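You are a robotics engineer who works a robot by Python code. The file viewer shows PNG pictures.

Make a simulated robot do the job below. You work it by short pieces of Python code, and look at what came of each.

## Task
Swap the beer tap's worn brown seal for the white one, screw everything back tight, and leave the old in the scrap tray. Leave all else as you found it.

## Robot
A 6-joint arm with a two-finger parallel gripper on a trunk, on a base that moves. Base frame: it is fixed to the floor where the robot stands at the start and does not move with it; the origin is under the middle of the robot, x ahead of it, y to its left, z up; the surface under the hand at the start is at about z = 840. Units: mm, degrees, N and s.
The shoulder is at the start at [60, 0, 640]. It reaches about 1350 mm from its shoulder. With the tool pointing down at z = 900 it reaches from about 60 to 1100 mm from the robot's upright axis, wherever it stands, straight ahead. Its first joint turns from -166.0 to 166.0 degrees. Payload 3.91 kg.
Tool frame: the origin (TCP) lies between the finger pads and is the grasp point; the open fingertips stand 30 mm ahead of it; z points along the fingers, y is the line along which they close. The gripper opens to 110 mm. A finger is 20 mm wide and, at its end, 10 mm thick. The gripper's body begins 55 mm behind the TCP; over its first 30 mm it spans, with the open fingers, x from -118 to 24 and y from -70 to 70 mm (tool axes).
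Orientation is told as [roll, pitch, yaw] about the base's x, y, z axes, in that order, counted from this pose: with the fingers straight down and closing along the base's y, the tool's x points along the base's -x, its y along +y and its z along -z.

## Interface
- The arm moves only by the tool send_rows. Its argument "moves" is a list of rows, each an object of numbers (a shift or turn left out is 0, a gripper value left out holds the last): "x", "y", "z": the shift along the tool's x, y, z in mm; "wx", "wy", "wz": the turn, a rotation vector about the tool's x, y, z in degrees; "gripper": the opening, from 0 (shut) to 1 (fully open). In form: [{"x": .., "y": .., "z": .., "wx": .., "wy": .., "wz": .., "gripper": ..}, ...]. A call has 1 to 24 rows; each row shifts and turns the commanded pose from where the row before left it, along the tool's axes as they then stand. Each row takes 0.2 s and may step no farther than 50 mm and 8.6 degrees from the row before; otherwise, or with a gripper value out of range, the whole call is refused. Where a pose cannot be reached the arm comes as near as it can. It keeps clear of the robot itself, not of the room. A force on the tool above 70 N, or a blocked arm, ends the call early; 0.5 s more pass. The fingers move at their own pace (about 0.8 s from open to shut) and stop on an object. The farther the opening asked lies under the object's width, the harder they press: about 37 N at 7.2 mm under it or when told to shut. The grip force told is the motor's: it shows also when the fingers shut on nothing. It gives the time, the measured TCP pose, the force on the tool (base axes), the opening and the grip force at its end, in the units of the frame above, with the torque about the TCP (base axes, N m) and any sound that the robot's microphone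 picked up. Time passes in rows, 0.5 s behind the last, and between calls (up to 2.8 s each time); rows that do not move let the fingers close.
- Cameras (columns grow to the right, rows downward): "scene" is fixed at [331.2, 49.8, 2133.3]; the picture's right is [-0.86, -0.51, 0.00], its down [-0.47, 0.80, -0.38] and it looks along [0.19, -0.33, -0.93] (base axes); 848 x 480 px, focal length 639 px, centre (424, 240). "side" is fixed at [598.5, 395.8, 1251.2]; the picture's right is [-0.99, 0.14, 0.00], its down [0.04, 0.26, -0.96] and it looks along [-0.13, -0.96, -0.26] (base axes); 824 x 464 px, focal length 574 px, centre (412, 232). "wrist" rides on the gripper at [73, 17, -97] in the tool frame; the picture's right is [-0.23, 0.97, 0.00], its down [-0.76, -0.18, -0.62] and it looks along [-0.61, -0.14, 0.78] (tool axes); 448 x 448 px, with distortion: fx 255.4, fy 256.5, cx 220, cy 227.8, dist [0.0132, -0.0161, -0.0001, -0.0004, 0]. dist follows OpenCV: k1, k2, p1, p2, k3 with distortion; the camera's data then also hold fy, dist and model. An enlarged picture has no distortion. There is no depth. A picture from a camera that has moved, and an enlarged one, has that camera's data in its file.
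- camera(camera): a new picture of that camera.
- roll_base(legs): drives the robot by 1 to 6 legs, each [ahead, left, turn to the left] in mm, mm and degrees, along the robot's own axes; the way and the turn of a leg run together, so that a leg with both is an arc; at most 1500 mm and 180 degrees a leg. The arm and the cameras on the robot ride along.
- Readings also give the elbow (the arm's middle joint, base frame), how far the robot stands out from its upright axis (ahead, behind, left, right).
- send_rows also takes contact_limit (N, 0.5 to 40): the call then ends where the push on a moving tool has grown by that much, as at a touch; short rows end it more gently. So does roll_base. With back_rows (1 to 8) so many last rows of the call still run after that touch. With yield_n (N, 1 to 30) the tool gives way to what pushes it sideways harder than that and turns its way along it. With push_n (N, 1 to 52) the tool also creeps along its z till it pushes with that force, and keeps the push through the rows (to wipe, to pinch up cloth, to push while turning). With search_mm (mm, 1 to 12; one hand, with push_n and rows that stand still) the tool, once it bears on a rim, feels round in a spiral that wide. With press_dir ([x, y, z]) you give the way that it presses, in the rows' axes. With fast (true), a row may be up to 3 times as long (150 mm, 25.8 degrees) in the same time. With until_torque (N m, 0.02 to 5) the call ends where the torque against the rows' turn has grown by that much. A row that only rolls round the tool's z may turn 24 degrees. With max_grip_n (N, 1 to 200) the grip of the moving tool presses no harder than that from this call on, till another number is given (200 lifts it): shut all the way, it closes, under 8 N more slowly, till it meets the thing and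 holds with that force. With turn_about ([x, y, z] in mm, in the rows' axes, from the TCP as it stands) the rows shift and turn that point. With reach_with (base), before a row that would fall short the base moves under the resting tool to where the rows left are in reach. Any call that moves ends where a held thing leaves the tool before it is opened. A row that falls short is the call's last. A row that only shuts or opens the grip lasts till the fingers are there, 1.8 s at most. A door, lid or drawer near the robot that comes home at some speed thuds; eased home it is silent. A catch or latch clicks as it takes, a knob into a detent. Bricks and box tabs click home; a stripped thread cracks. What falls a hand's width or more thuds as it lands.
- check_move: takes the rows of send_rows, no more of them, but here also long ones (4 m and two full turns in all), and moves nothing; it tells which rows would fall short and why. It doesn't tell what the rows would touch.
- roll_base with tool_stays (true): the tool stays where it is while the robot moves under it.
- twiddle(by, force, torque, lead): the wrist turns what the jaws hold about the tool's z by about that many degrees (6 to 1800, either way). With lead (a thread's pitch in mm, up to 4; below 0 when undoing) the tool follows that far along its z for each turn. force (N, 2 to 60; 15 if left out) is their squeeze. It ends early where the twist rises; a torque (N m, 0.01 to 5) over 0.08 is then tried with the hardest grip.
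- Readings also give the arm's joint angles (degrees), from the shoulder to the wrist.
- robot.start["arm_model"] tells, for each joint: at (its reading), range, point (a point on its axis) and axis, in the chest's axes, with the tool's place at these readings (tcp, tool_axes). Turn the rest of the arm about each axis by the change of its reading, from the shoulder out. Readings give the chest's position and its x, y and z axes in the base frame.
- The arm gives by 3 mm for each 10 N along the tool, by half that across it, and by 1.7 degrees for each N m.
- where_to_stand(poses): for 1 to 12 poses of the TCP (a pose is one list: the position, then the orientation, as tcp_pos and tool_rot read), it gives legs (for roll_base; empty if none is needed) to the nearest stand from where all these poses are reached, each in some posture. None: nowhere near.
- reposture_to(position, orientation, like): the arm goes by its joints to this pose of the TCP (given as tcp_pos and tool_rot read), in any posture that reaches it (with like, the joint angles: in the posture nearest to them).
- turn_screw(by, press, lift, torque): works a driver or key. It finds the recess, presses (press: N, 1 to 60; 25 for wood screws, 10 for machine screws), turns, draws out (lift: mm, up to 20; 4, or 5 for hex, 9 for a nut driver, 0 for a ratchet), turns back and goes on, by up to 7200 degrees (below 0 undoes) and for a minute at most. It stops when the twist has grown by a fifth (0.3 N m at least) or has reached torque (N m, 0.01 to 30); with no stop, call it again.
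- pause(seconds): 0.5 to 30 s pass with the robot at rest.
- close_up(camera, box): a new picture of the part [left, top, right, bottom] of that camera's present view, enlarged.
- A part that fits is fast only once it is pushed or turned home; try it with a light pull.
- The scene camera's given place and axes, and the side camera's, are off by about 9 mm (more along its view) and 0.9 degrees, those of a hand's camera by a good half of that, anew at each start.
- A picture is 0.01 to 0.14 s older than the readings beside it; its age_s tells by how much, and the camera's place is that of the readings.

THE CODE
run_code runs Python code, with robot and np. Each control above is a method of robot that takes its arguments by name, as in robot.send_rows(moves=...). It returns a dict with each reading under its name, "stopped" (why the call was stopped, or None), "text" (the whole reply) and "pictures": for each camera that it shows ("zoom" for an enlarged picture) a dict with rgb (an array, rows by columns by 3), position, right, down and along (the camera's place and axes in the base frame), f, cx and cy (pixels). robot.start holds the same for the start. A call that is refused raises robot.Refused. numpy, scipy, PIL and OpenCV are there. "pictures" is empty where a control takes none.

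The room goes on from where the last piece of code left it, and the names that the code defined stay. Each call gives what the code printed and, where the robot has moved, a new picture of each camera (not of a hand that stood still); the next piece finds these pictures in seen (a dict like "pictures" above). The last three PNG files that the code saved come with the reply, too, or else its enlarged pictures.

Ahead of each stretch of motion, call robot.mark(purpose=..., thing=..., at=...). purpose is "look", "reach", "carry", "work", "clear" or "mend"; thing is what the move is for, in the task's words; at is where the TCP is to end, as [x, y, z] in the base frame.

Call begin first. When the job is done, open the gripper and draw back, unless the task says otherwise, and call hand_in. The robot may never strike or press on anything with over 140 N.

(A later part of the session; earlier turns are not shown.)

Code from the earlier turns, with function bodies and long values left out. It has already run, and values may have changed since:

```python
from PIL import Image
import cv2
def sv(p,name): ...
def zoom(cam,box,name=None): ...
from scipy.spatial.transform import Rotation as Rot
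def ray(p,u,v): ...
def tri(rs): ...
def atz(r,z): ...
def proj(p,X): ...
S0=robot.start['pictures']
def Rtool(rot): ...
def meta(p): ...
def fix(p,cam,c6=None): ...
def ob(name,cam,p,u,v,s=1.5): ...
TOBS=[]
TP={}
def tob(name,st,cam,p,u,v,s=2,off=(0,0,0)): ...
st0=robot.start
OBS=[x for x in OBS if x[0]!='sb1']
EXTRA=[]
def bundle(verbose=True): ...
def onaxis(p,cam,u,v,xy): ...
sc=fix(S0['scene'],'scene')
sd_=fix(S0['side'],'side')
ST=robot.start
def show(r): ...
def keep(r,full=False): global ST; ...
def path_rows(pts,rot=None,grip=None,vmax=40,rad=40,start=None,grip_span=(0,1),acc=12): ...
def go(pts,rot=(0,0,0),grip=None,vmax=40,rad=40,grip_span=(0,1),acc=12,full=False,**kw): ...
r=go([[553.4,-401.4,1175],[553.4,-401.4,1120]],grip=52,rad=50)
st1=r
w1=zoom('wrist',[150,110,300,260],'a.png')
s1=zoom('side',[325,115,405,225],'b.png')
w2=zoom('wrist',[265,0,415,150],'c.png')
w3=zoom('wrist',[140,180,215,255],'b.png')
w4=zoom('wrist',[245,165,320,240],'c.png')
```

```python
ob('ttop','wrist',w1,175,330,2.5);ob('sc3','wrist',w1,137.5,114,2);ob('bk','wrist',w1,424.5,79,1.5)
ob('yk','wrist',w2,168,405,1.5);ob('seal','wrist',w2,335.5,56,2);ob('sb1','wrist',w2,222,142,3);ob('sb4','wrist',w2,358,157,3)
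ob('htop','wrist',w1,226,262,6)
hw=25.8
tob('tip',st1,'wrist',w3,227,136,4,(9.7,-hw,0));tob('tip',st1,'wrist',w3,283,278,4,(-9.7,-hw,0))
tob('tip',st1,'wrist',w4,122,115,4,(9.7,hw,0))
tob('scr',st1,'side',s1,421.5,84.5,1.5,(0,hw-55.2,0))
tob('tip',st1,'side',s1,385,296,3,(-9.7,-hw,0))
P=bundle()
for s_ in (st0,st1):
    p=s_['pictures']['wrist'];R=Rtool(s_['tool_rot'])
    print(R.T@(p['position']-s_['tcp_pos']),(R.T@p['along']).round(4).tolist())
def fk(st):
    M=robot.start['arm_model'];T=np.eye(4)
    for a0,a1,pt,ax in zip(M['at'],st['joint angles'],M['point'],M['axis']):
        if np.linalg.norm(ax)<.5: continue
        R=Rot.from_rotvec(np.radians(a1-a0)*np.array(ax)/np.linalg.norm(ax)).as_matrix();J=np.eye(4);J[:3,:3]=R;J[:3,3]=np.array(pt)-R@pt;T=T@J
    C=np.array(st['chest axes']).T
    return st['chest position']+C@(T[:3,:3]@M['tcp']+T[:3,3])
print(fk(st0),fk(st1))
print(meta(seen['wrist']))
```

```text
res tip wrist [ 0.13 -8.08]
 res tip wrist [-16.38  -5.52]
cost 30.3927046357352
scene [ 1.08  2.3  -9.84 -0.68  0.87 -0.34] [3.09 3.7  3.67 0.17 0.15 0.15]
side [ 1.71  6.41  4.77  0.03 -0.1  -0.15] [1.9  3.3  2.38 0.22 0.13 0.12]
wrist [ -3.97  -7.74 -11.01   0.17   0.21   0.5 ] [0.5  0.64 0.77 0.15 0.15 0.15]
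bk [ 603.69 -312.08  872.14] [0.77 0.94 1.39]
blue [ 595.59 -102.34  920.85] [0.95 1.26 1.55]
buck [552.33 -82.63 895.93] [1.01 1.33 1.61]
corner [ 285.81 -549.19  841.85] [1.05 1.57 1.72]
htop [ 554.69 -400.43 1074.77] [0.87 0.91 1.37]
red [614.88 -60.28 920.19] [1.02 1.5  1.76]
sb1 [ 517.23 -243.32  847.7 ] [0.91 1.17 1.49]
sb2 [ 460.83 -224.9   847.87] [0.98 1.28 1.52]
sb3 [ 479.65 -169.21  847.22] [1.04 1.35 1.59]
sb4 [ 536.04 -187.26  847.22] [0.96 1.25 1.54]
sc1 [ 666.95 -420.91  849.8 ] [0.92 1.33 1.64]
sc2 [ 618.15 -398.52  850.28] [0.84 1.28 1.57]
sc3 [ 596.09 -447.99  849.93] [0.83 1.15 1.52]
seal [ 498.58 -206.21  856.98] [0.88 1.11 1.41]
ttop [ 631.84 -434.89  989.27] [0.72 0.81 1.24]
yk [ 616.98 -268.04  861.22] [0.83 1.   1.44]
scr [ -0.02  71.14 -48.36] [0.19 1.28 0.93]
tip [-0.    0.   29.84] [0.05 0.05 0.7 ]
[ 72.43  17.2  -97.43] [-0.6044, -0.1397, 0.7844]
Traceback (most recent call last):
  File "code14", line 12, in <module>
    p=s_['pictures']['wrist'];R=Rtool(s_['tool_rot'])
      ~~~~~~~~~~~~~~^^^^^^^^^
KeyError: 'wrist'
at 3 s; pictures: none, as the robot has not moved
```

```python
# split tip corners in separate, symmetric-linked points
NT=[]
for x in TOBS:
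    if x[0]=='tip':
        off=x[8];nm='tip%d%d'%(off[0]>0,off[1]>0)
        NT.append((nm,)+x[1:8]+(np.array([0,off[1],0.]),))
    else: NT.append(x)
TOBS=NT; del TP['tip']
for a_ in (0,1):
    for b_ in (0,1): TP['tip%d%d'%(a_,b_)]=(np.array([9.5*(2*a_-1),0.5*(2*b_-1),30.]),np.array([1,2,1.5]))
def sym(P):
    v=[P['tip%d%d'%(a_,b_)]*[2*a_-1,2*b_-1,1] for a_ in (0,1) for b_ in (0,1)]
    return np.concatenate([(x-v[0])/0.1 for x in v[1:]])
EXTRA.append(sym)
P=bundle()
def fk(st):
    M=robot.start['arm_model'];T=np.eye(4)
    for a0,a1,pt,ax in zip(M['at'],st['joint angles'],M['point'],M['axis']):
        if np.linalg.norm(ax)<.5: continue
        R=Rot.from_rotvec(np.radians(a1-a0)*np.array(ax)/np.linalg.norm(ax)).as_matrix();J=np.eye(4);J[:3,:3]=R;J[:3,3]=np.array(pt)-R@pt;T=T@J
    C=np.array(st['chest axes']).T
    return st['chest position']+C@(T[:3,:3]@M['tcp']+T[:3,3])
print(fk(st0),fk(st1))
print(meta(seen['wrist']))
```

```text
res tip11 wrist [3.11 6.06]
 res tip11 wrist [-6.86 -4.85]
cost 23.677188149341596
scene [ -0.18   0.95 -12.48  -0.75   0.94  -0.44] [3.09 3.64 3.72 0.17 0.14 0.16]
side [ 3.09  3.03  4.13 -0.18 -0.18 -0.29] [1.93 3.23 2.32 0.21 0.13 0.13]
wrist [ -4.09  -7.58 -14.05   0.13   0.18   0.46] [0.51 0.65 1.17 0.15 0.15 0.15]
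bk [ 603.07 -311.67  872.3 ] [0.77 0.94 1.38]
blue [ 594.6  -101.55  922.06] [0.96 1.27 1.54]
buck [551.21 -81.91 897.18] [1.04 1.33 1.59]
corner [ 284.26 -550.77  840.93] [1.11 1.63 1.75]
htop [ 554.53 -400.38 1075.15] [0.86 0.92 1.37]
red [613.82 -59.39 921.56] [1.04 1.51 1.74]
sb1 [ 516.23 -242.78  848.25] [0.93 1.17 1.48]
sb2 [ 459.76 -224.43  848.58] [1.01 1.28 1.51]
sb3 [ 478.51 -168.64  848.11] [1.07 1.35 1.58]
sb4 [ 534.98 -186.59  847.98] [0.98 1.25 1.53]
sc1 [ 666.6  -420.86  849.14] [0.91 1.33 1.65]
sc2 [ 617.66 -398.45  849.83] [0.83 1.28 1.58]
sc3 [ 595.76 -448.41  849.25] [0.81 1.15 1.53]
seal [ 497.51 -205.61  857.77] [0.9  1.11 1.39]
ttop [ 631.79 -434.98  989.24] [0.71 0.81 1.23]
yk [ 616.23 -267.46  861.5 ] [0.83 1.01 1.43]
scr [ -0.01  70.93 -49.03] [0.19 1.27 0.95]
tip00 [-9.63 -1.23 29.91] [0.19 0.34 0.74]
tip01 [-9.63  1.21 29.92] [0.21 0.35 0.74]
tip10 [ 9.63 -1.22 29.91] [0.2  0.35 0.75]
tip11 [ 9.63  1.24 29.91] [0.21 0.35 0.74]
[ 416.2  -420.72 1203.06] [ 548.07 -400.46 1122.32]
{'position': array([ 478.2, -383.2, 1218.1]), 'right': array([0.23, 0.97, 0.  ]), 'down': array([ 0.76, -0.18,  0.62]), 'along': array([ 0.61, -0.14, -0.78]), 'f': 255.4, 'cx': 220.0, 'cy': 227.8, 'fy': 256.5, 'dist': array([ 0.01, -0.02, -0.  , -0.  ,  0.  ]), 'model': 'radial', 'age_s': 0.017}
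at 3 s; pictures: none, as the robot has not moved
```

```python
robot.mark(purpose='reach',thing='tap handle',at=[554.7,-400.4,1058])
r=go([[554.7,-400.4,1100],[554.7,-400.4,1058]],vmax=20,acc=8,rad=15)
st2=r
w1=zoom('wrist',[150,130,300,280],'a.png')
s1=zoom('side',[325,175,405,285],'b.png')
```

```text
{'clock': 4.4, 'tcp_pos': [555.2, -401.2, 1059.8], 'tool_rot': [0.1, -0.1, -0.1], 'force': [-0.6, 0.3, 0.3], 'moment': [0.03, -0.03, 0.02], 'opening': 51.6, 'gripper_force': 0.1, 'joint angles': [39.0, 3.8, 0.0, 86.9, 0.1, 89.2, -38.9], 'stopped': None}
at 4 s; pictures: scene, wrist, side, a.png, b.png
```

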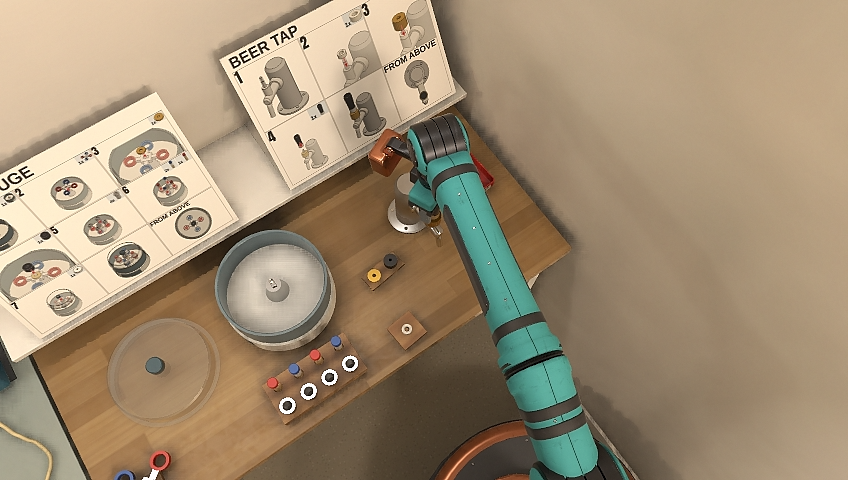

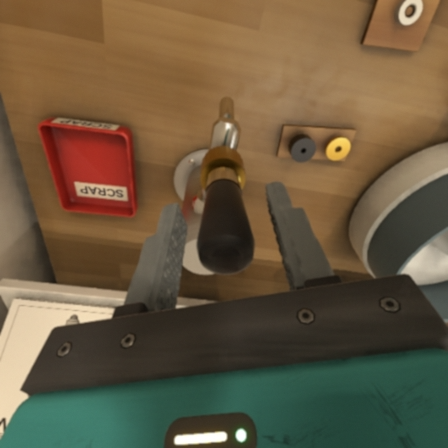

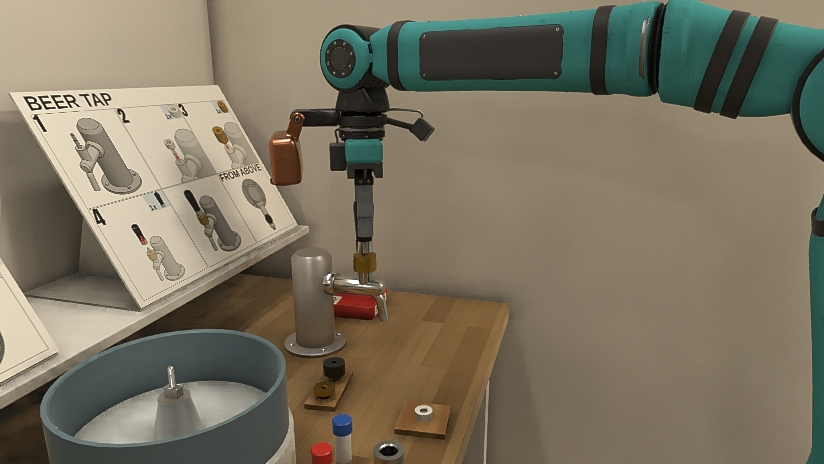

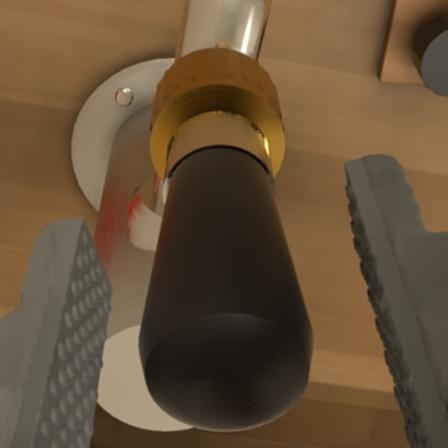

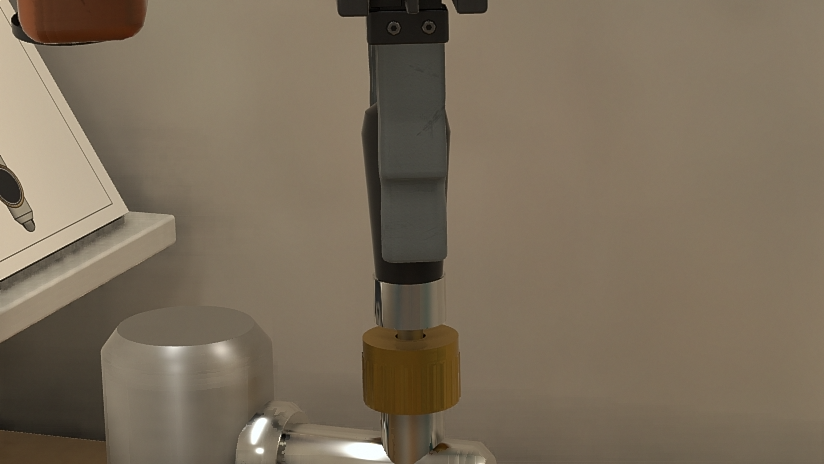

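```python
def circ(C,r_,R=np.eye(3),n_=72):
    th=np.linspace(0,2*np.pi,n_,endpoint=False)
    return np.array(C,float)+r_*(np.outer(np.cos(th),R[:,0])+np.outer(np.sin(th),R[:,1]))
def overlay(p,cam,curves,name,scale=2):
    im=cv2.resize(p['rgb'],None,fx=scale,fy=scale,interpolation=cv2.INTER_CUBIC)
    im=np.clip(255*(im/255.)**0.7,0,255).astype(np.uint8);z=fix(p,cam)
    cols=[(0,255,0),(0,255,255),(255,0,255),(255,255,0),(255,0,0),(0,128,255)]
    for k_,cv in enumerate(curves):
        for X in cv:
            u,v=(proj(z,X)+.5)*scale-.5;cv2.circle(im,(int(round(u)),int(round(v))),1,cols[k_%6],-1)
    Image.fromarray(im).save(name)
x,y,_=st2['tcp_pos']
cur=[circ([x,y,1065],14.7),circ([x,y,1014.5],12),circ([x,y,993.5],16.5),circ([x,y,970.5],16.5)]
overlay(w1,'wrist',cur,'a.png');overlay(s1,'side',cur,'b.png')
print(w1['position']-st2['tcp_pos'],fk(st2))
```

```text
[-72.7  18.3  95.7] [ 552.26 -400.09 1062.28]
at 4 s; pictures: a.png, b.png
```

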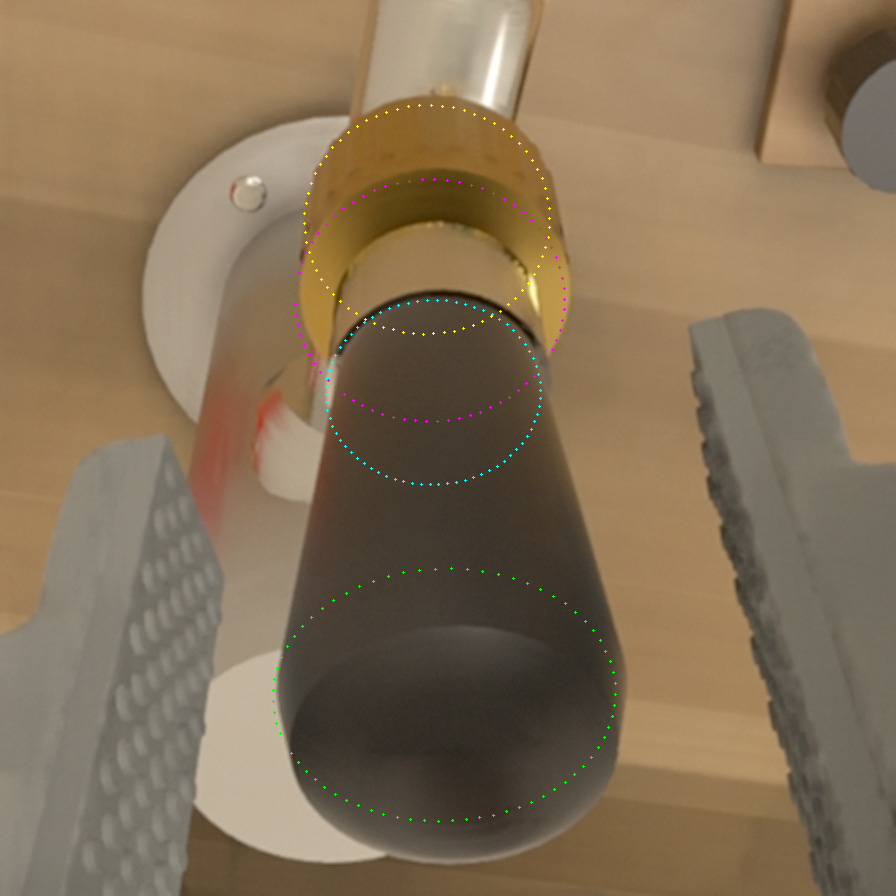

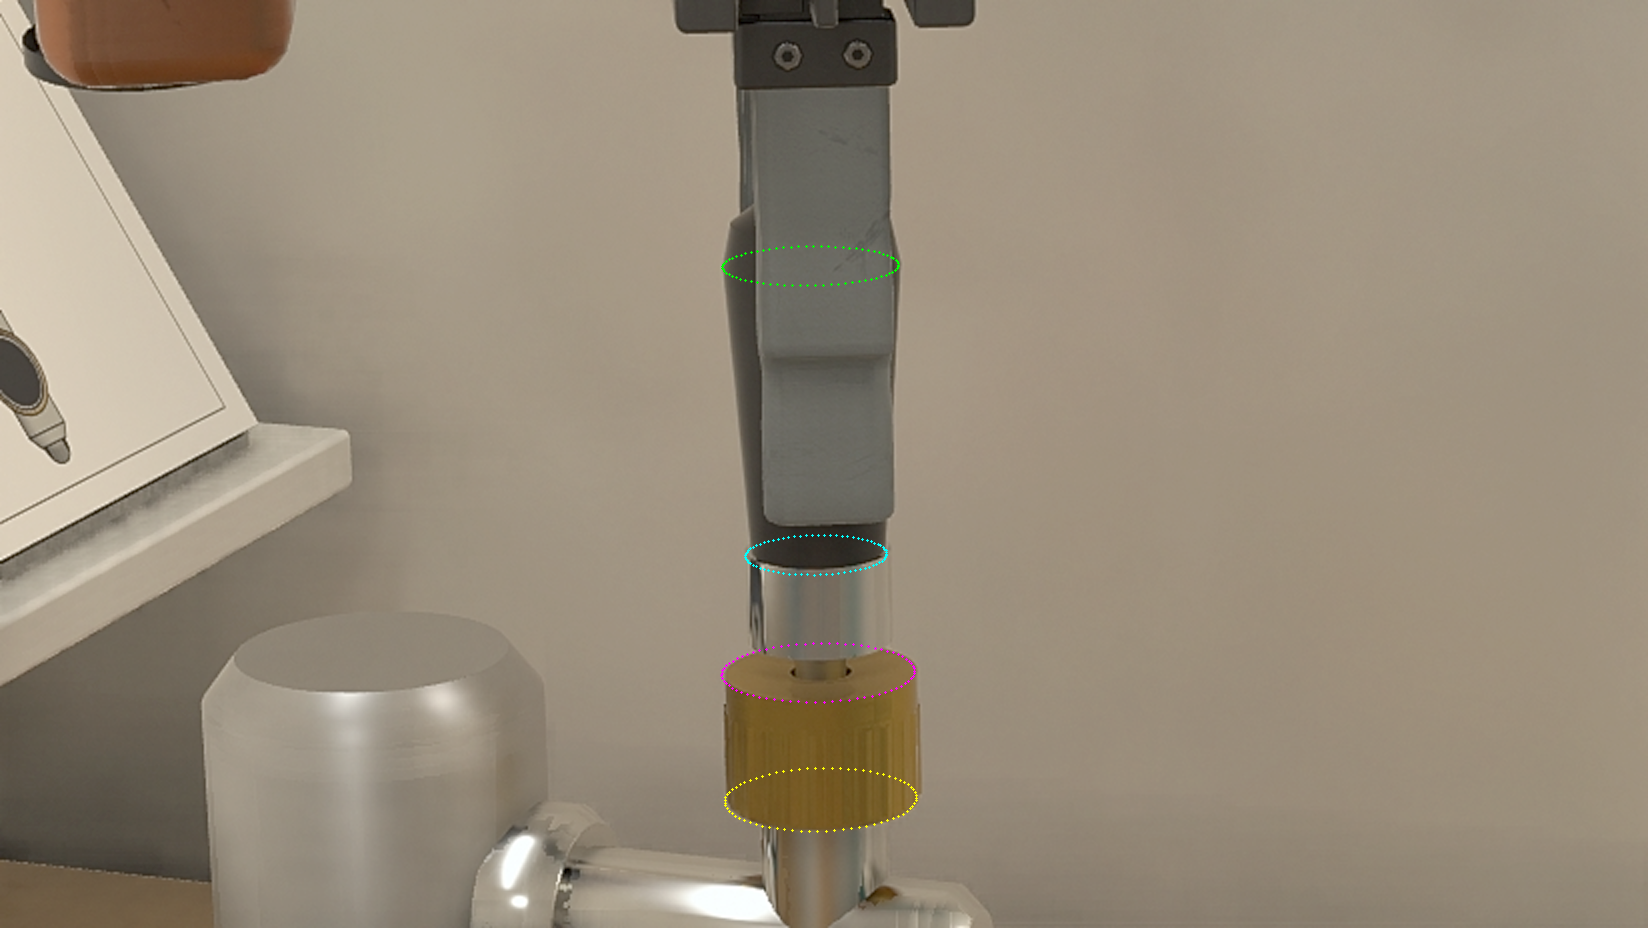

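```python
robot.mark(purpose='work',thing='tap handle',at=[554.7,-400.6,1066])
r=keep(robot.twiddle(by=-1800,force=30,torque=1.5,lead=-1.5),True)
st3=r
s1=zoom('side',[325,175,405,285],'b.png')
```

```text
clock: 64.3
tcp_pos: [554.7, -401.0, 1064.1]
tool_rot: [-0.2, -0.1, 110.3]
force: [0.3, 0.0, -0.4]
mean force: [0.06, 0.8, 0.06]
moment: [0.0, 0.02, -0.03]
opening: 44.3
gripper_force: 0.0
joint angles: [39.1, 3.9, 0.0, 86.4, 0.3, 89.5, -149.5]
elbow: [123.9, -52.1, 1230.7]
robot x, y, heading: [1.5, -0.5, 0.0]
stands out: [616.0, 305.0, 305.0, 501.0]
chest position: [60.8, -2.6, 639.0]
chest axes: [[1.0, -0.0001, -0.0028], [0.0001, 1.0, 0.0015], [0.0028, -0.0015, 1.0]]
fingers rolled: -1190.0
strokes: 8
at 64 s; pictures: scene, wrist, side, b.png
```

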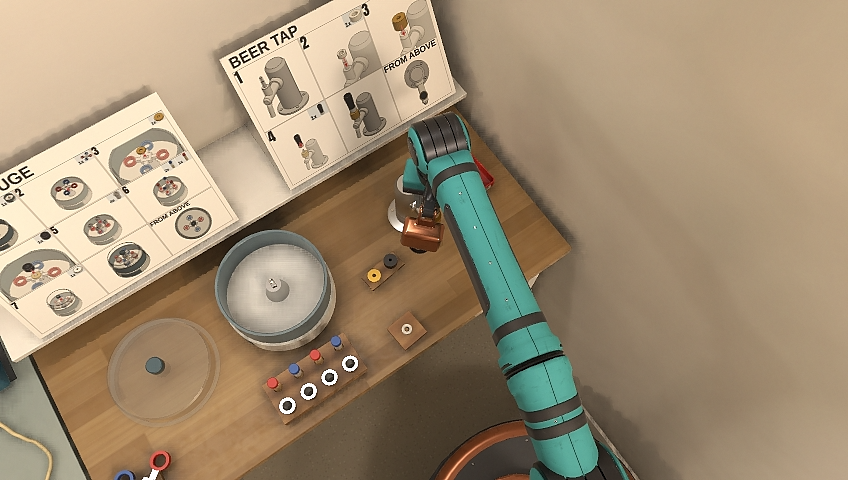

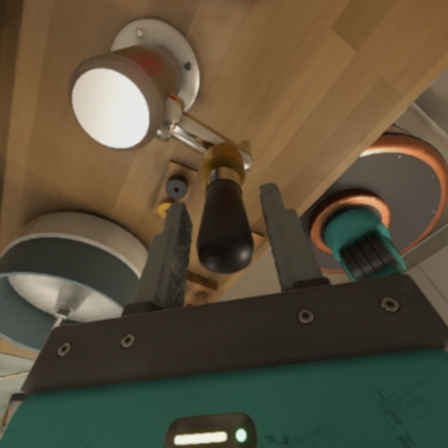

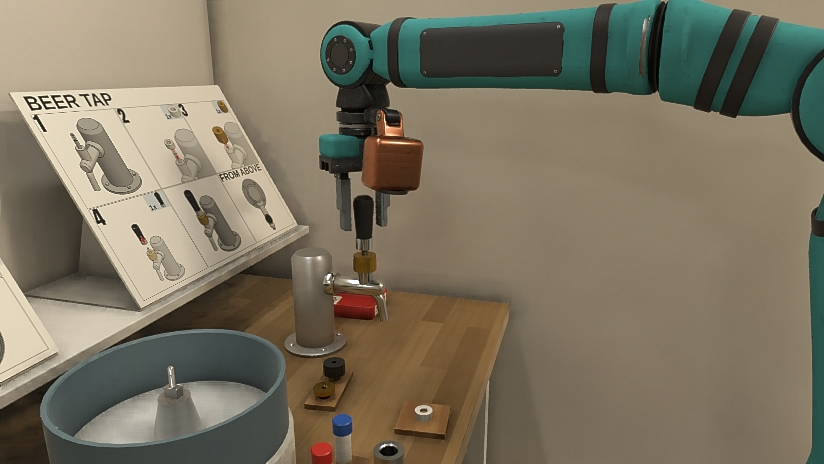

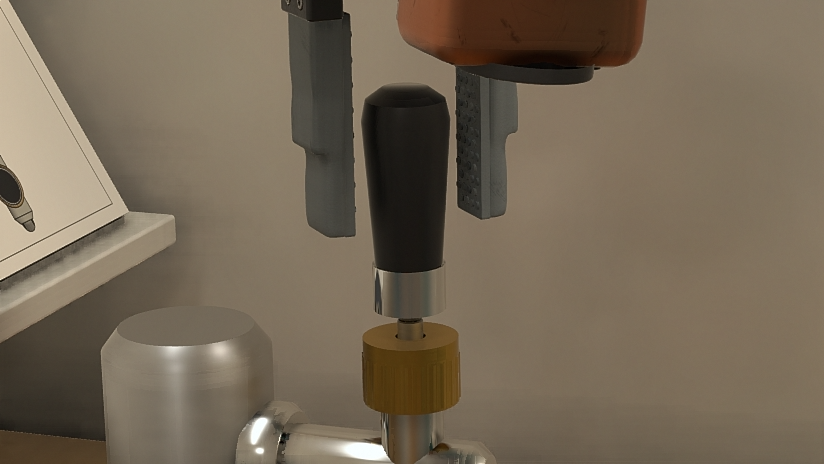

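```python
w5=zoom('wrist',[60,10,210,160],'a.png')
w6=zoom('wrist',[145,130,295,280],'b.png')
s5=zoom('side',[325,130,405,240],'c.png')
```

```text
at 64 s; pictures: a.png, b.png, c.png
```

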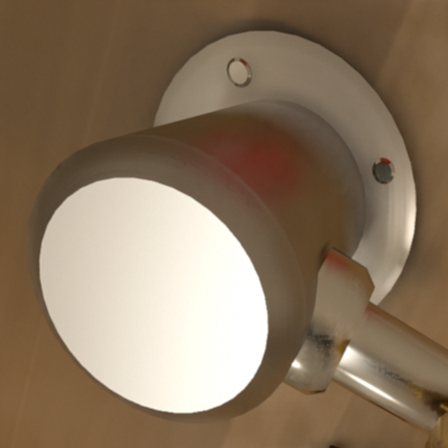

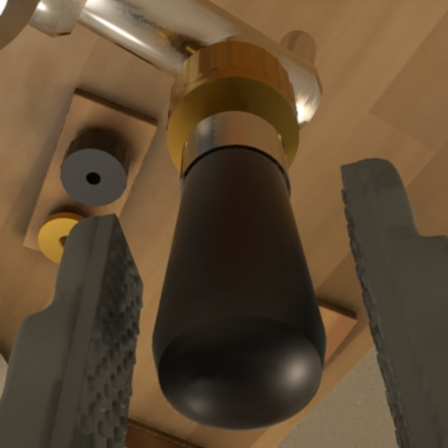

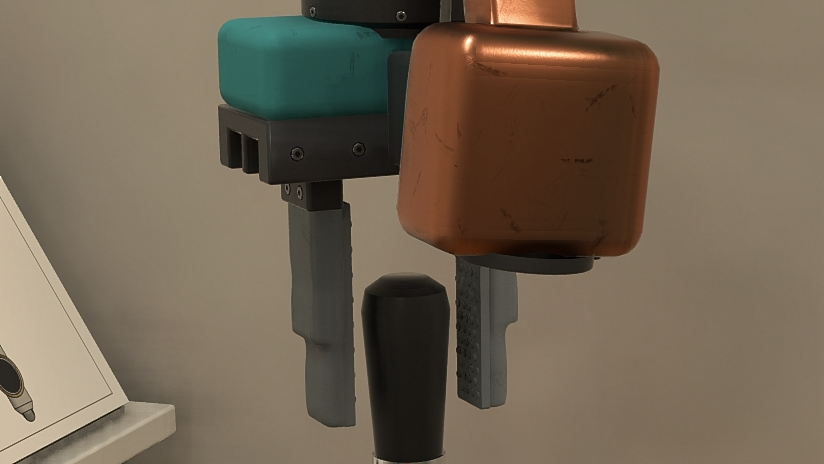

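```python
ob('ttop','wrist',w5,155,293,4);ob('sc3','wrist',w5,383,171,2);ob('bk','wrist',w6,93,178,1.5)
P=bundle()
robot.mark(purpose='work',thing='tap handle',at=[554.7,-400.6,1070])
r=keep(robot.twiddle(by=-1800,force=20,lead=-1.25),True)
st4=r
s1=zoom('side',[325,175,405,285],'b.png')
```

```text
res tip10 wrist [-3.43 -6.15]
 res tip11 wrist [-10.25  -6.26]
 res scr side [2.72 1.75]
cost 30.770006012753647
scene [  1.81   1.99 -15.04  -0.68   0.79  -0.26] [3.01 3.57 3.76 0.16 0.14 0.14]
side [ 1.57  3.12  2.53 -0.2  -0.13 -0.03] [1.91 2.98 2.46 0.19 0.13 0.09]
wrist [ -4.4   -8.06 -12.34  -0.02   0.33   0.62] [0.38 0.61 1.07 0.12 0.1  0.12]
bk [ 605.01 -311.25  872.42] [0.45 0.58 1.37]
blue [ 596.75 -100.89  922.16] [0.74 1.08 1.4 ]
buck [553.44 -81.1  897.12] [0.8  1.11 1.43]
corner [ 286.22 -549.01  840.28] [0.92 1.25 1.75]
htop [ 555.26 -400.35 1075.13] [0.86 0.89 1.4 ]
red [616.06 -58.65 921.77] [0.82 1.37 1.59]
sb1 [ 518.29 -242.16  847.98] [0.66 0.9  1.46]
sb2 [ 461.83 -223.64  848.11] [0.76 0.98 1.46]
sb3 [ 480.71 -167.8   847.72] [0.81 1.06 1.49]
sb4 [ 537.16 -185.94  847.77] [0.71 1.   1.48]
sc1 [ 668.5  -420.87  849.48] [0.71 1.18 1.68]
sc2 [ 619.53 -398.34  849.96] [0.6  1.11 1.62]
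sc3 [ 597.49 -447.36  849.7 ] [0.52 0.54 1.57]
seal [ 499.6  -204.94  857.4 ] [0.62 0.81 1.34]
ttop [ 633.26 -435.4   989.14] [0.61 0.62 1.25]
yk [ 618.24 -267.12  861.59] [0.55 0.79 1.44]
scr [ -0.04  71.13 -49.01] [0.19 1.25 0.96]
tip00 [-9.59 -0.73 29.91] [0.19 0.32 0.74]
tip01 [-9.59  0.72 29.91] [0.21 0.33 0.74]
tip10 [ 9.58 -0.72 29.91] [0.2  0.33 0.74]
tip11 [ 9.57  0.75 29.9 ] [0.21 0.33 0.74]
clock: 85.9
tcp_pos: [555.7, -401.3, 1070.1]
tool_rot: [0.1, -0.2, 110.2]
force: [0.1, 0.0, -1.3]
moment: [0.02, -0.03, 0.0]
opening: 28.7
gripper_force: 17.9
joint angles: [39.1, 4.0, 0.0, 85.7, 0.1, 90.3, -149.3]
elbow: [125.5, -53.6, 1228.5]
robot x, y, heading: [1.5, -0.5, 0.0]
stands out: [617.0, 305.0, 305.0, 500.0]
chest position: [60.8, -2.6, 639.0]
chest axes: [[1.0, 0.0, -0.0028], [0.0, 1.0, 0.0015], [0.0028, -0.0015, 1.0]]
fingers rolled: -360.0
strokes: 3
stopped: it has come off its thread and is still held
at 86 s; pictures: scene, wrist, side, b.png
```

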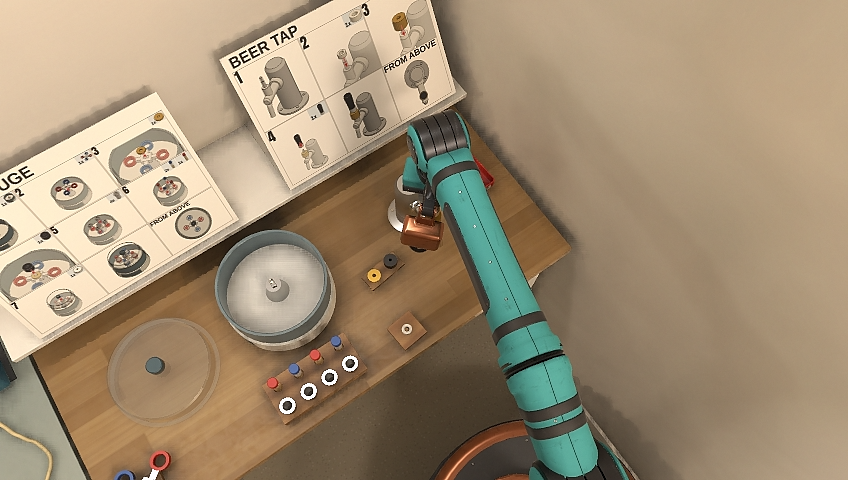

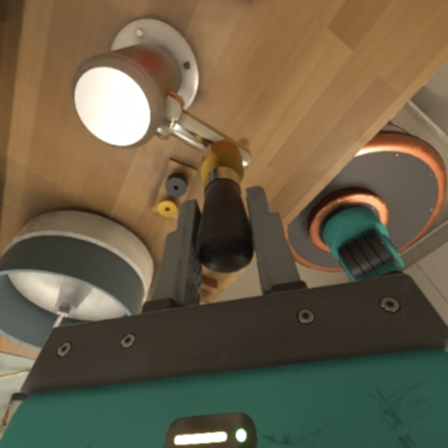

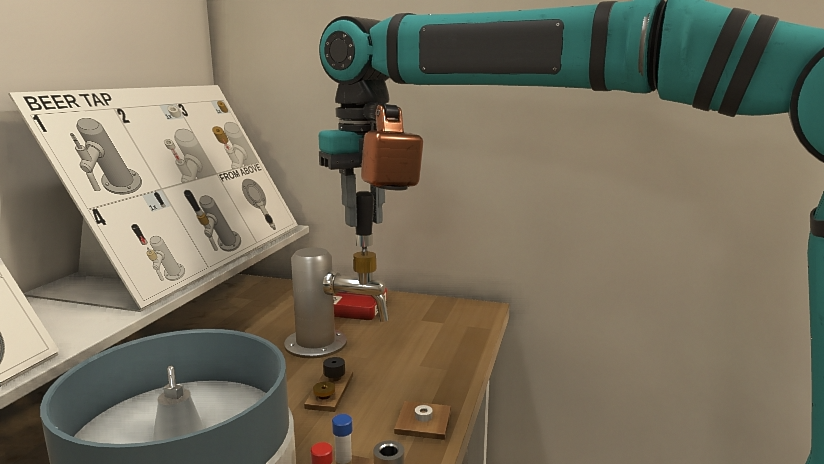

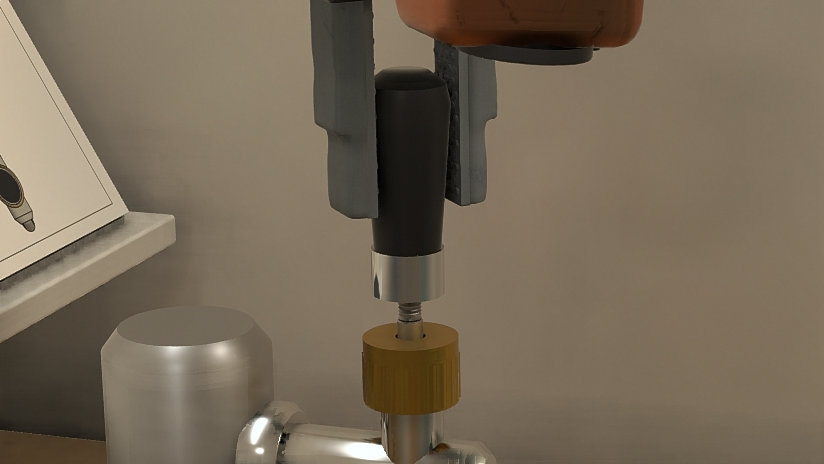

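```python
wh_ref=zoom('wrist',[150,130,300,280]); sh_ref=s1
sc=fix(seen['scene'],'scene');print('wall foot',atz(ray(sc,520,333),0),atz(ray(sc,550,368),0))
HS=np.array([410.,-470])
robot.mark(purpose='carry',thing='tap handle',at=[*HS,901])
r=go([[555.3,-401,1110],[*HS,1085],[*HS,910]],rot=(0,0,-10),rad=[20,70],vmax=30,acc=8)
st5=r
s1=zoom('side',[400,255,500,365],'b.png')
s6=zoom('side',[335,225,395,295],'a.png')
c6=zoom('scene',[395,185,475,245],'c.png')
```

```text
wall foot [ 275.55 -564.84    0.  ] [ 133.56 -510.52    0.  ]
{'clock': 90.0, 'tcp_pos': [410.6, -468.5, 910.7], 'tool_rot': [-0.1, 0.1, -9.9], 'force': [-0.6, 0.1, -1.4], 'moment': [-0.02, -0.01, -0.03], 'opening': 28.8, 'gripper_force': 36.1, 'joint angles': [53.3, -0.2, 0.0, 107.0, -0.1, 73.0, -43.4], 'stopped': None}
at 90 s; pictures: scene, wrist, side, b.png, a.png, c.png
```

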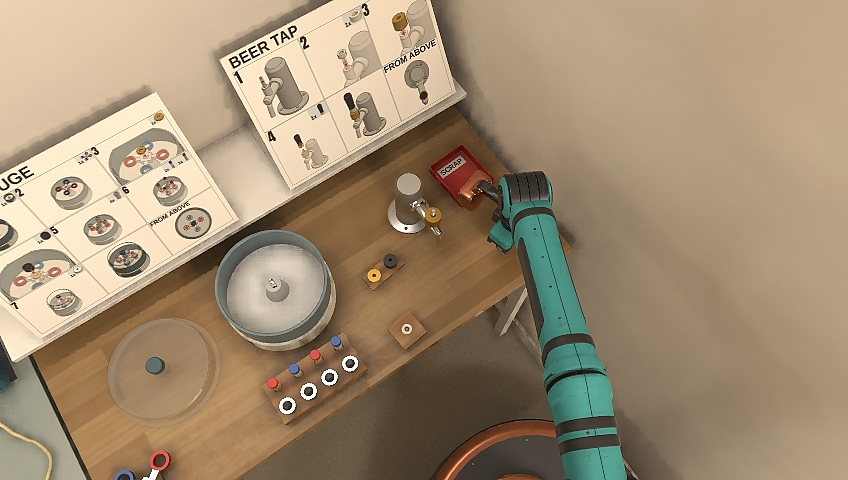

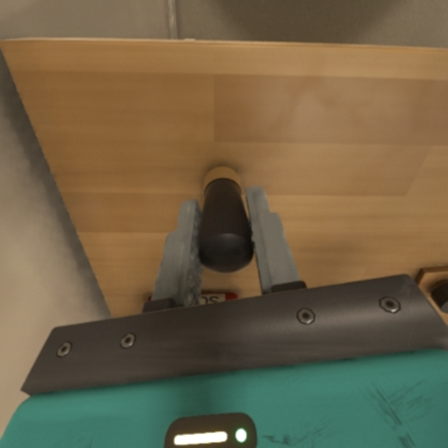

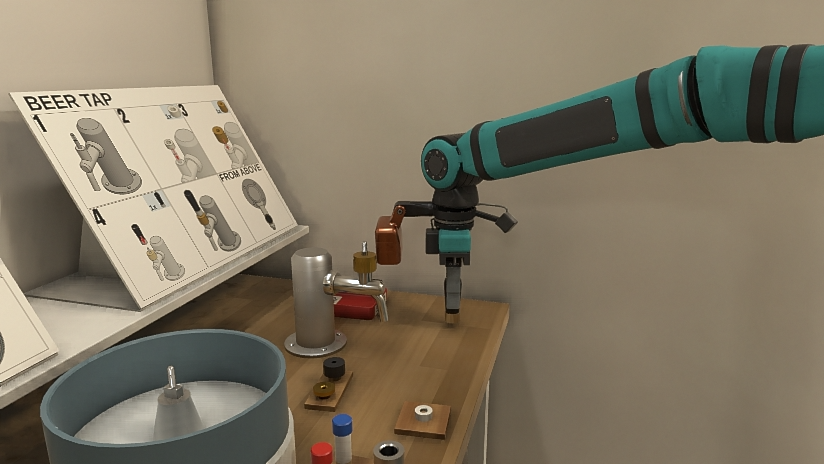

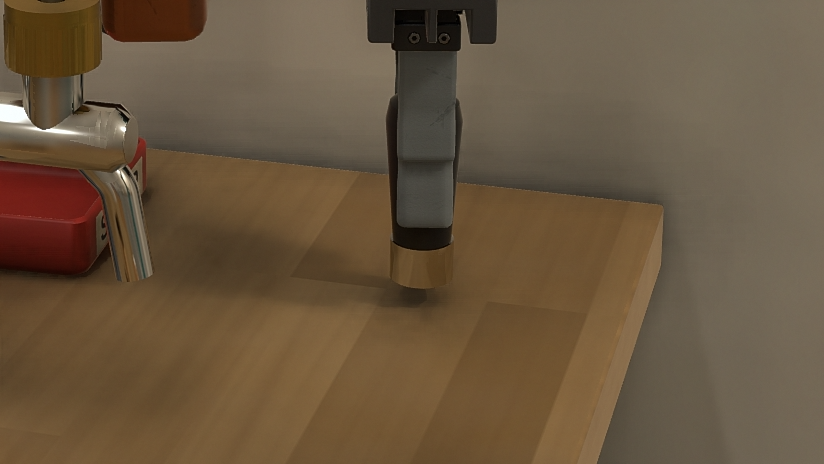

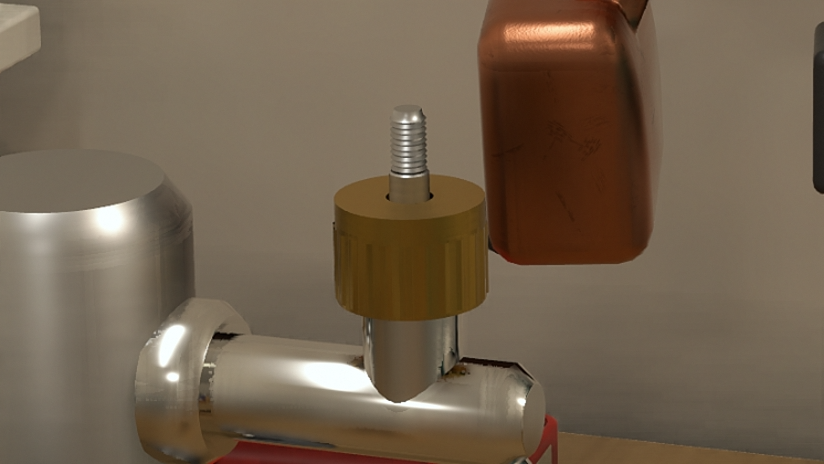

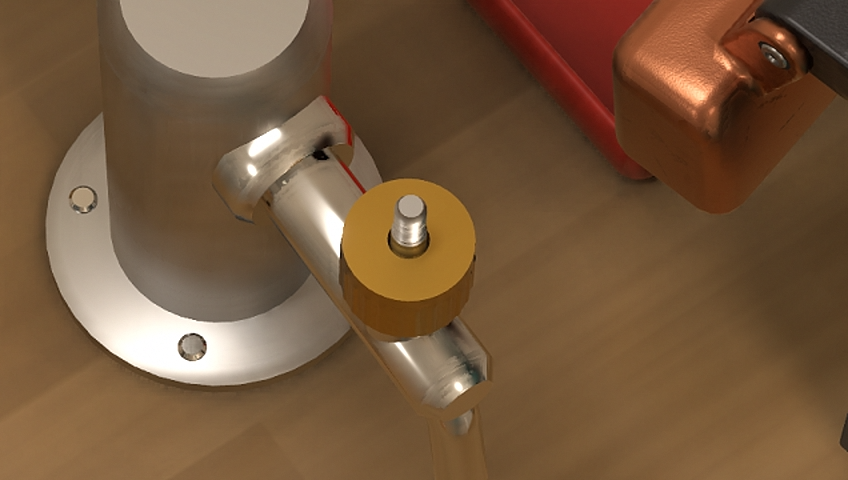

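```python
r=keep(robot.send_rows(moves=[{'z':3},{'z':3}]+[{'z':1}]*8,contact_limit=2.5),True)
st6=r
s1=zoom('side',[400,255,500,365],'b.png')
```

```text
clock: 92.4
tcp_pos: [409.2, -468.9, 900.3]
tool_rot: [-0.1, 0.1, -9.9]
force: [0.2, -0.2, -1.0]
moment: [-0.01, 0.02, 0.0]
opening: 28.8
gripper_force: 35.5
joint angles: [53.3, 0.1, 0.0, 107.9, -0.1, 71.9, -43.3]
elbow: [88.0, -39.2, 1233.3]
joints allow a turn about the tool's z of: [210.0, -130.0]
robot x, y, heading: [1.5, -0.5, 0.0]
stands out: [538.0, 305.0, 305.0, 535.0]
chest position: [60.4, -2.7, 639.0]
chest axes: [[1.0, 0.0, -0.0022], [0.0, 1.0, 0.0017], [0.0022, -0.0017, 1.0]]
stopped in row 10: the force on the tool changed by as much as was asked; the commanded pose now lies on the row's line, as far along as the tool got
at 92 s; pictures: scene, wrist, side, b.png
```

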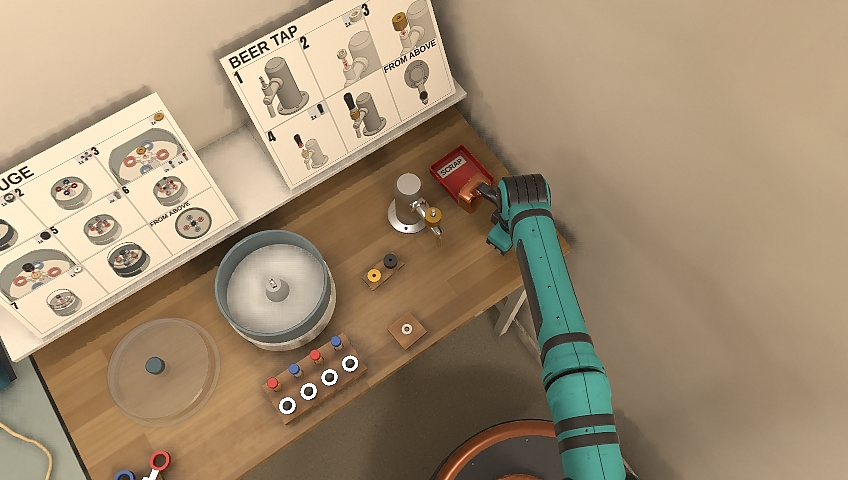

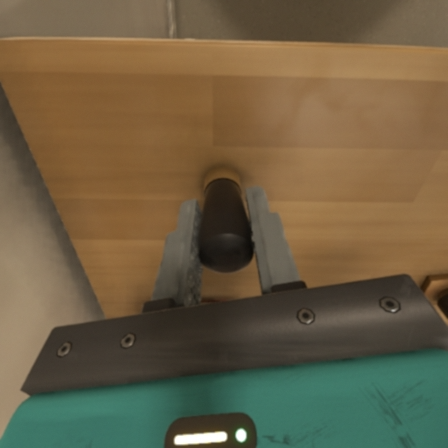

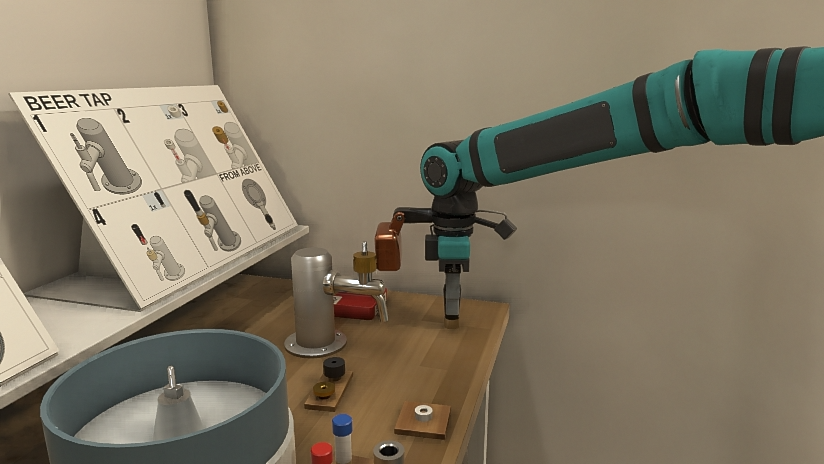

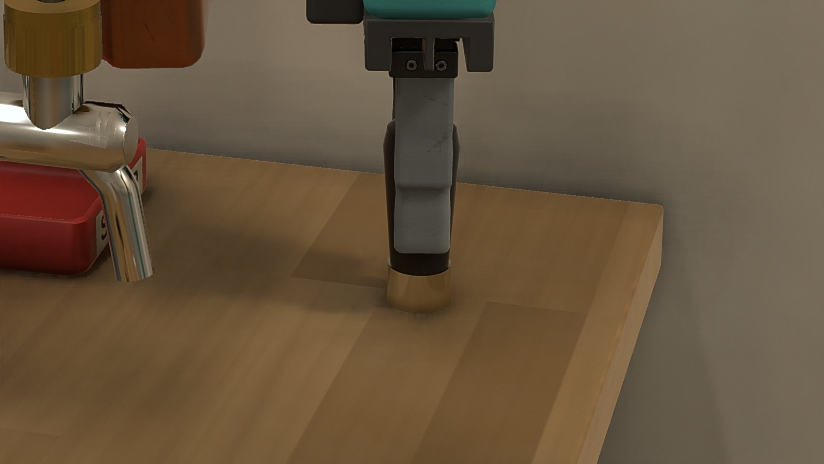

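```python
tob('scr',st6,'side',s1,426.5,65,1.5,(0,14.4-55.2,0))
ob('stud','scene',c6,410.5,207,2);ob('stud','side',s6,407.5,108,2)
ob('ctop','scene',c6,408.5,240,1.5);ob('ctop','side',s6,409.5,197,1.5)
wh_ref2=zoom('wrist',[150,130,300,280])
robot.mark(purpose='clear',thing='tap handle',at=[409.5,-469,960])
keep(robot.send_rows(moves=[{'gripper':32/110},{'gripper':52/110}]))
robot.mark(purpose='reach',thing='brass collar',at=[555.2,-401,1002])
r=go([[409.5,-469,1075],[555.2,-401,1085],[555.2,-401,1025]],rot=(0,0,-70),rad=[90,35],vmax=36,acc=9)
st7=r
w1=zoom('wrist',[150,110,300,260]);s1=zoom('side',[325,195,405,305])
x,y,_=r['tcp_pos']
cur=[circ([x,y,1014],3),circ([x,y,993.5],16.5),circ([x,y,970.5],16.5)]
overlay(w1,'wrist',cur,'a.png');overlay(s1,'side',cur,'b.png',1)
print(w1['position']-r['tcp_pos'],fk(r))
```

```text
{'clock': 93.2, 'tcp_pos': [410.9, -470.0, 901.1], 'tool_rot': [0.0, 0.2, -9.9], 'force': [0.2, -0.1, -1.0], 'moment': [0.01, -0.01, -0.01], 'opening': 51.5, 'gripper_force': 0.0, 'joint angles': [53.3, 0.1, 0.0, 107.9, -0.1, 72.0, -43.4], 'stopped': None}
{'clock': 96.4, 'tcp_pos': [553.3, -400.2, 1025.7], 'tool_rot': [0.1, -0.2, -69.9], 'force': [1.2, -0.2, 1.5], 'moment': [0.0, 0.0, 0.0], 'opening': 51.5, 'gripper_force': 0.1, 'joint angles': [39.0, 3.5, 0.0, 90.9, 0.0, 85.2, 30.9], 'stopped': None}
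[-7.2 73.9 95.7] [ 551.6  -399.92 1027.3 ]
at 96 s; pictures: scene, wrist, side, a.png, b.png
```

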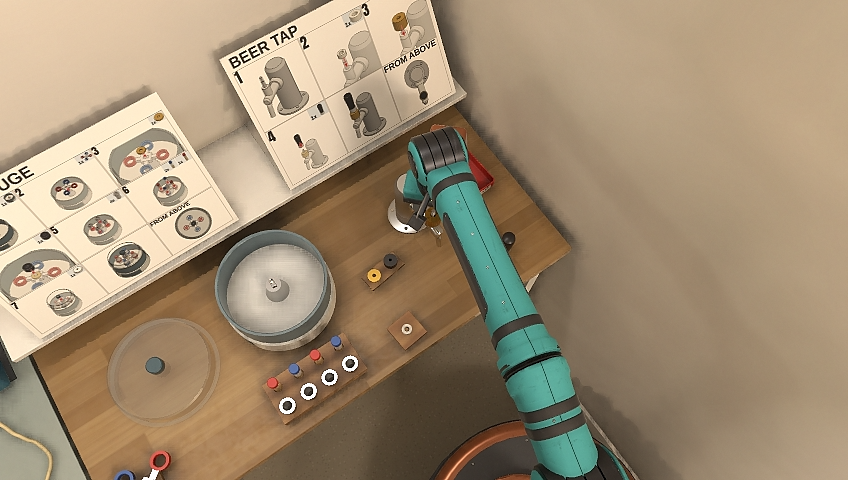

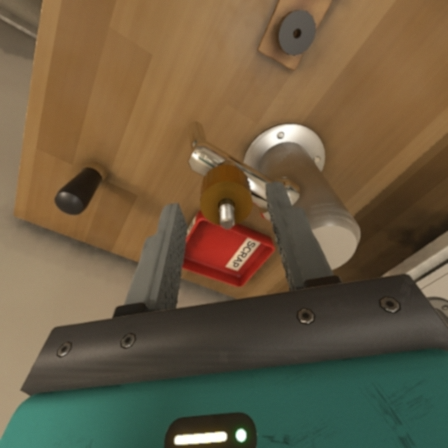

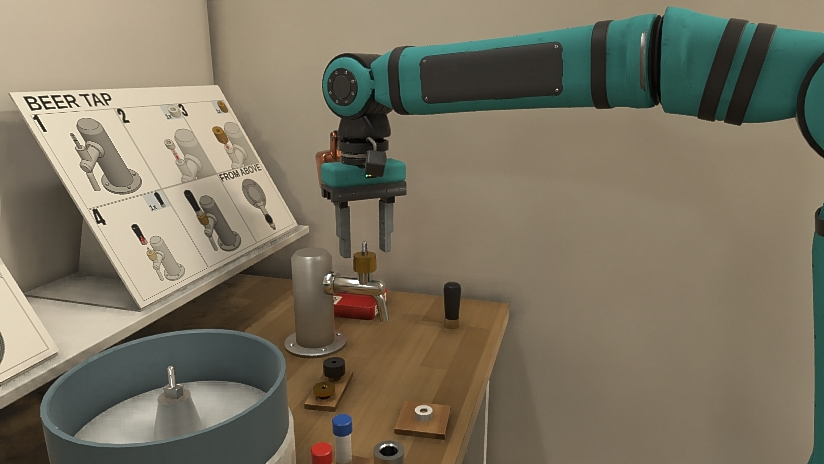

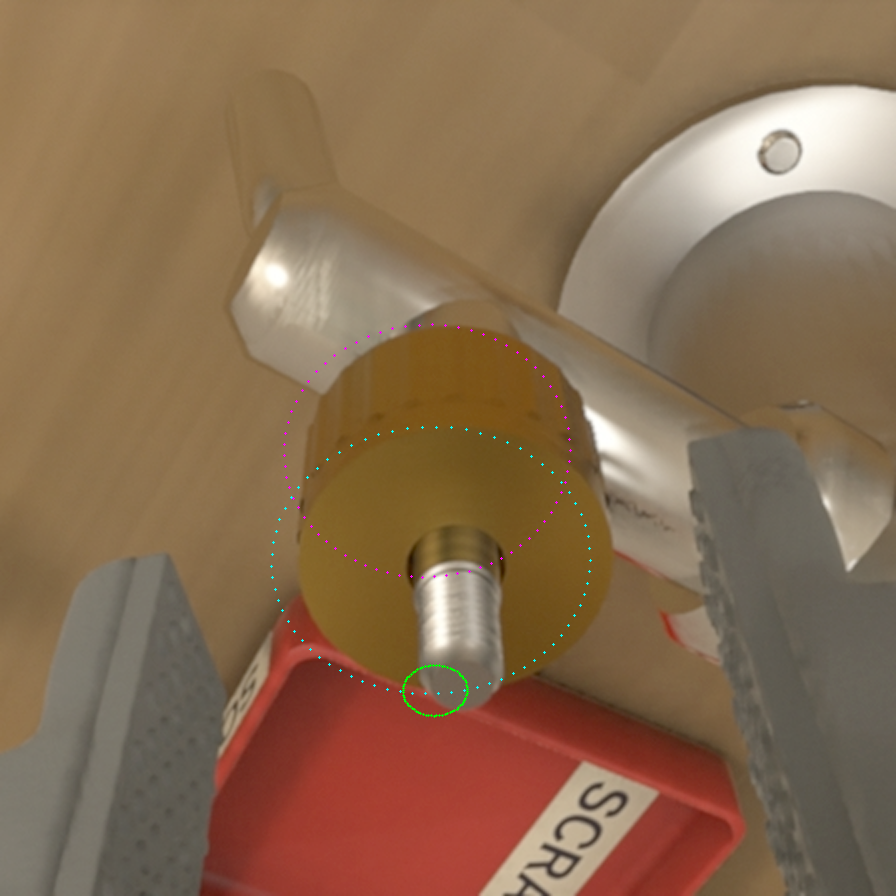

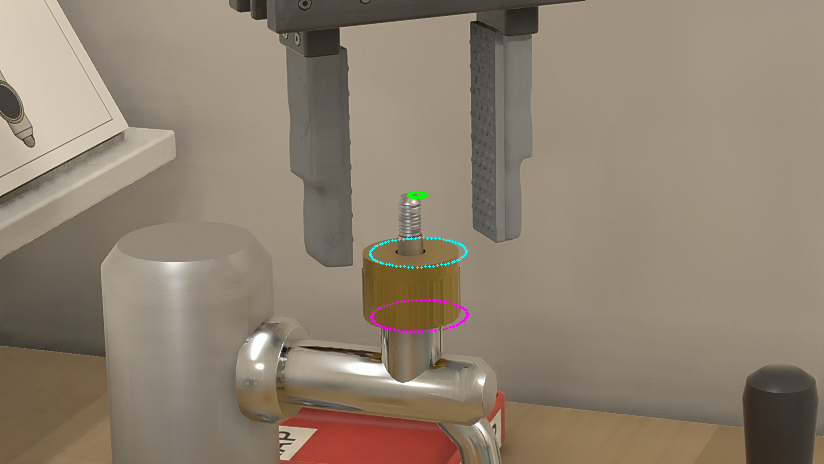

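```python
w7=zoom('wrist',[255,0,335,80],'a.png')
w8=zoom('wrist',[188,160,263,235],'b.png')
s7=zoom('side',[325,190,405,270],'c.png')
print([ (x[0],x[2]['position'].round(1).tolist()) for x in OBS if x[1]=='wrist'][-5:])
print(wh_ref['position'],wh_ref2['position'])
```

```text
[('sb4', [478.2, -383.2, 1218.1]), ('htop', [478.2, -383.2, 1218.1]), ('ttop', [565.4, -473.8, 1160.2]), ('sc3', [565.4, -473.8, 1160.2]), ('bk', [565.4, -473.8, 1160.2])]
[ 564.2 -474.1 1166.9] [ 342.  -438.1  996.9]
at 96 s; pictures: a.png, b.png, c.png
```

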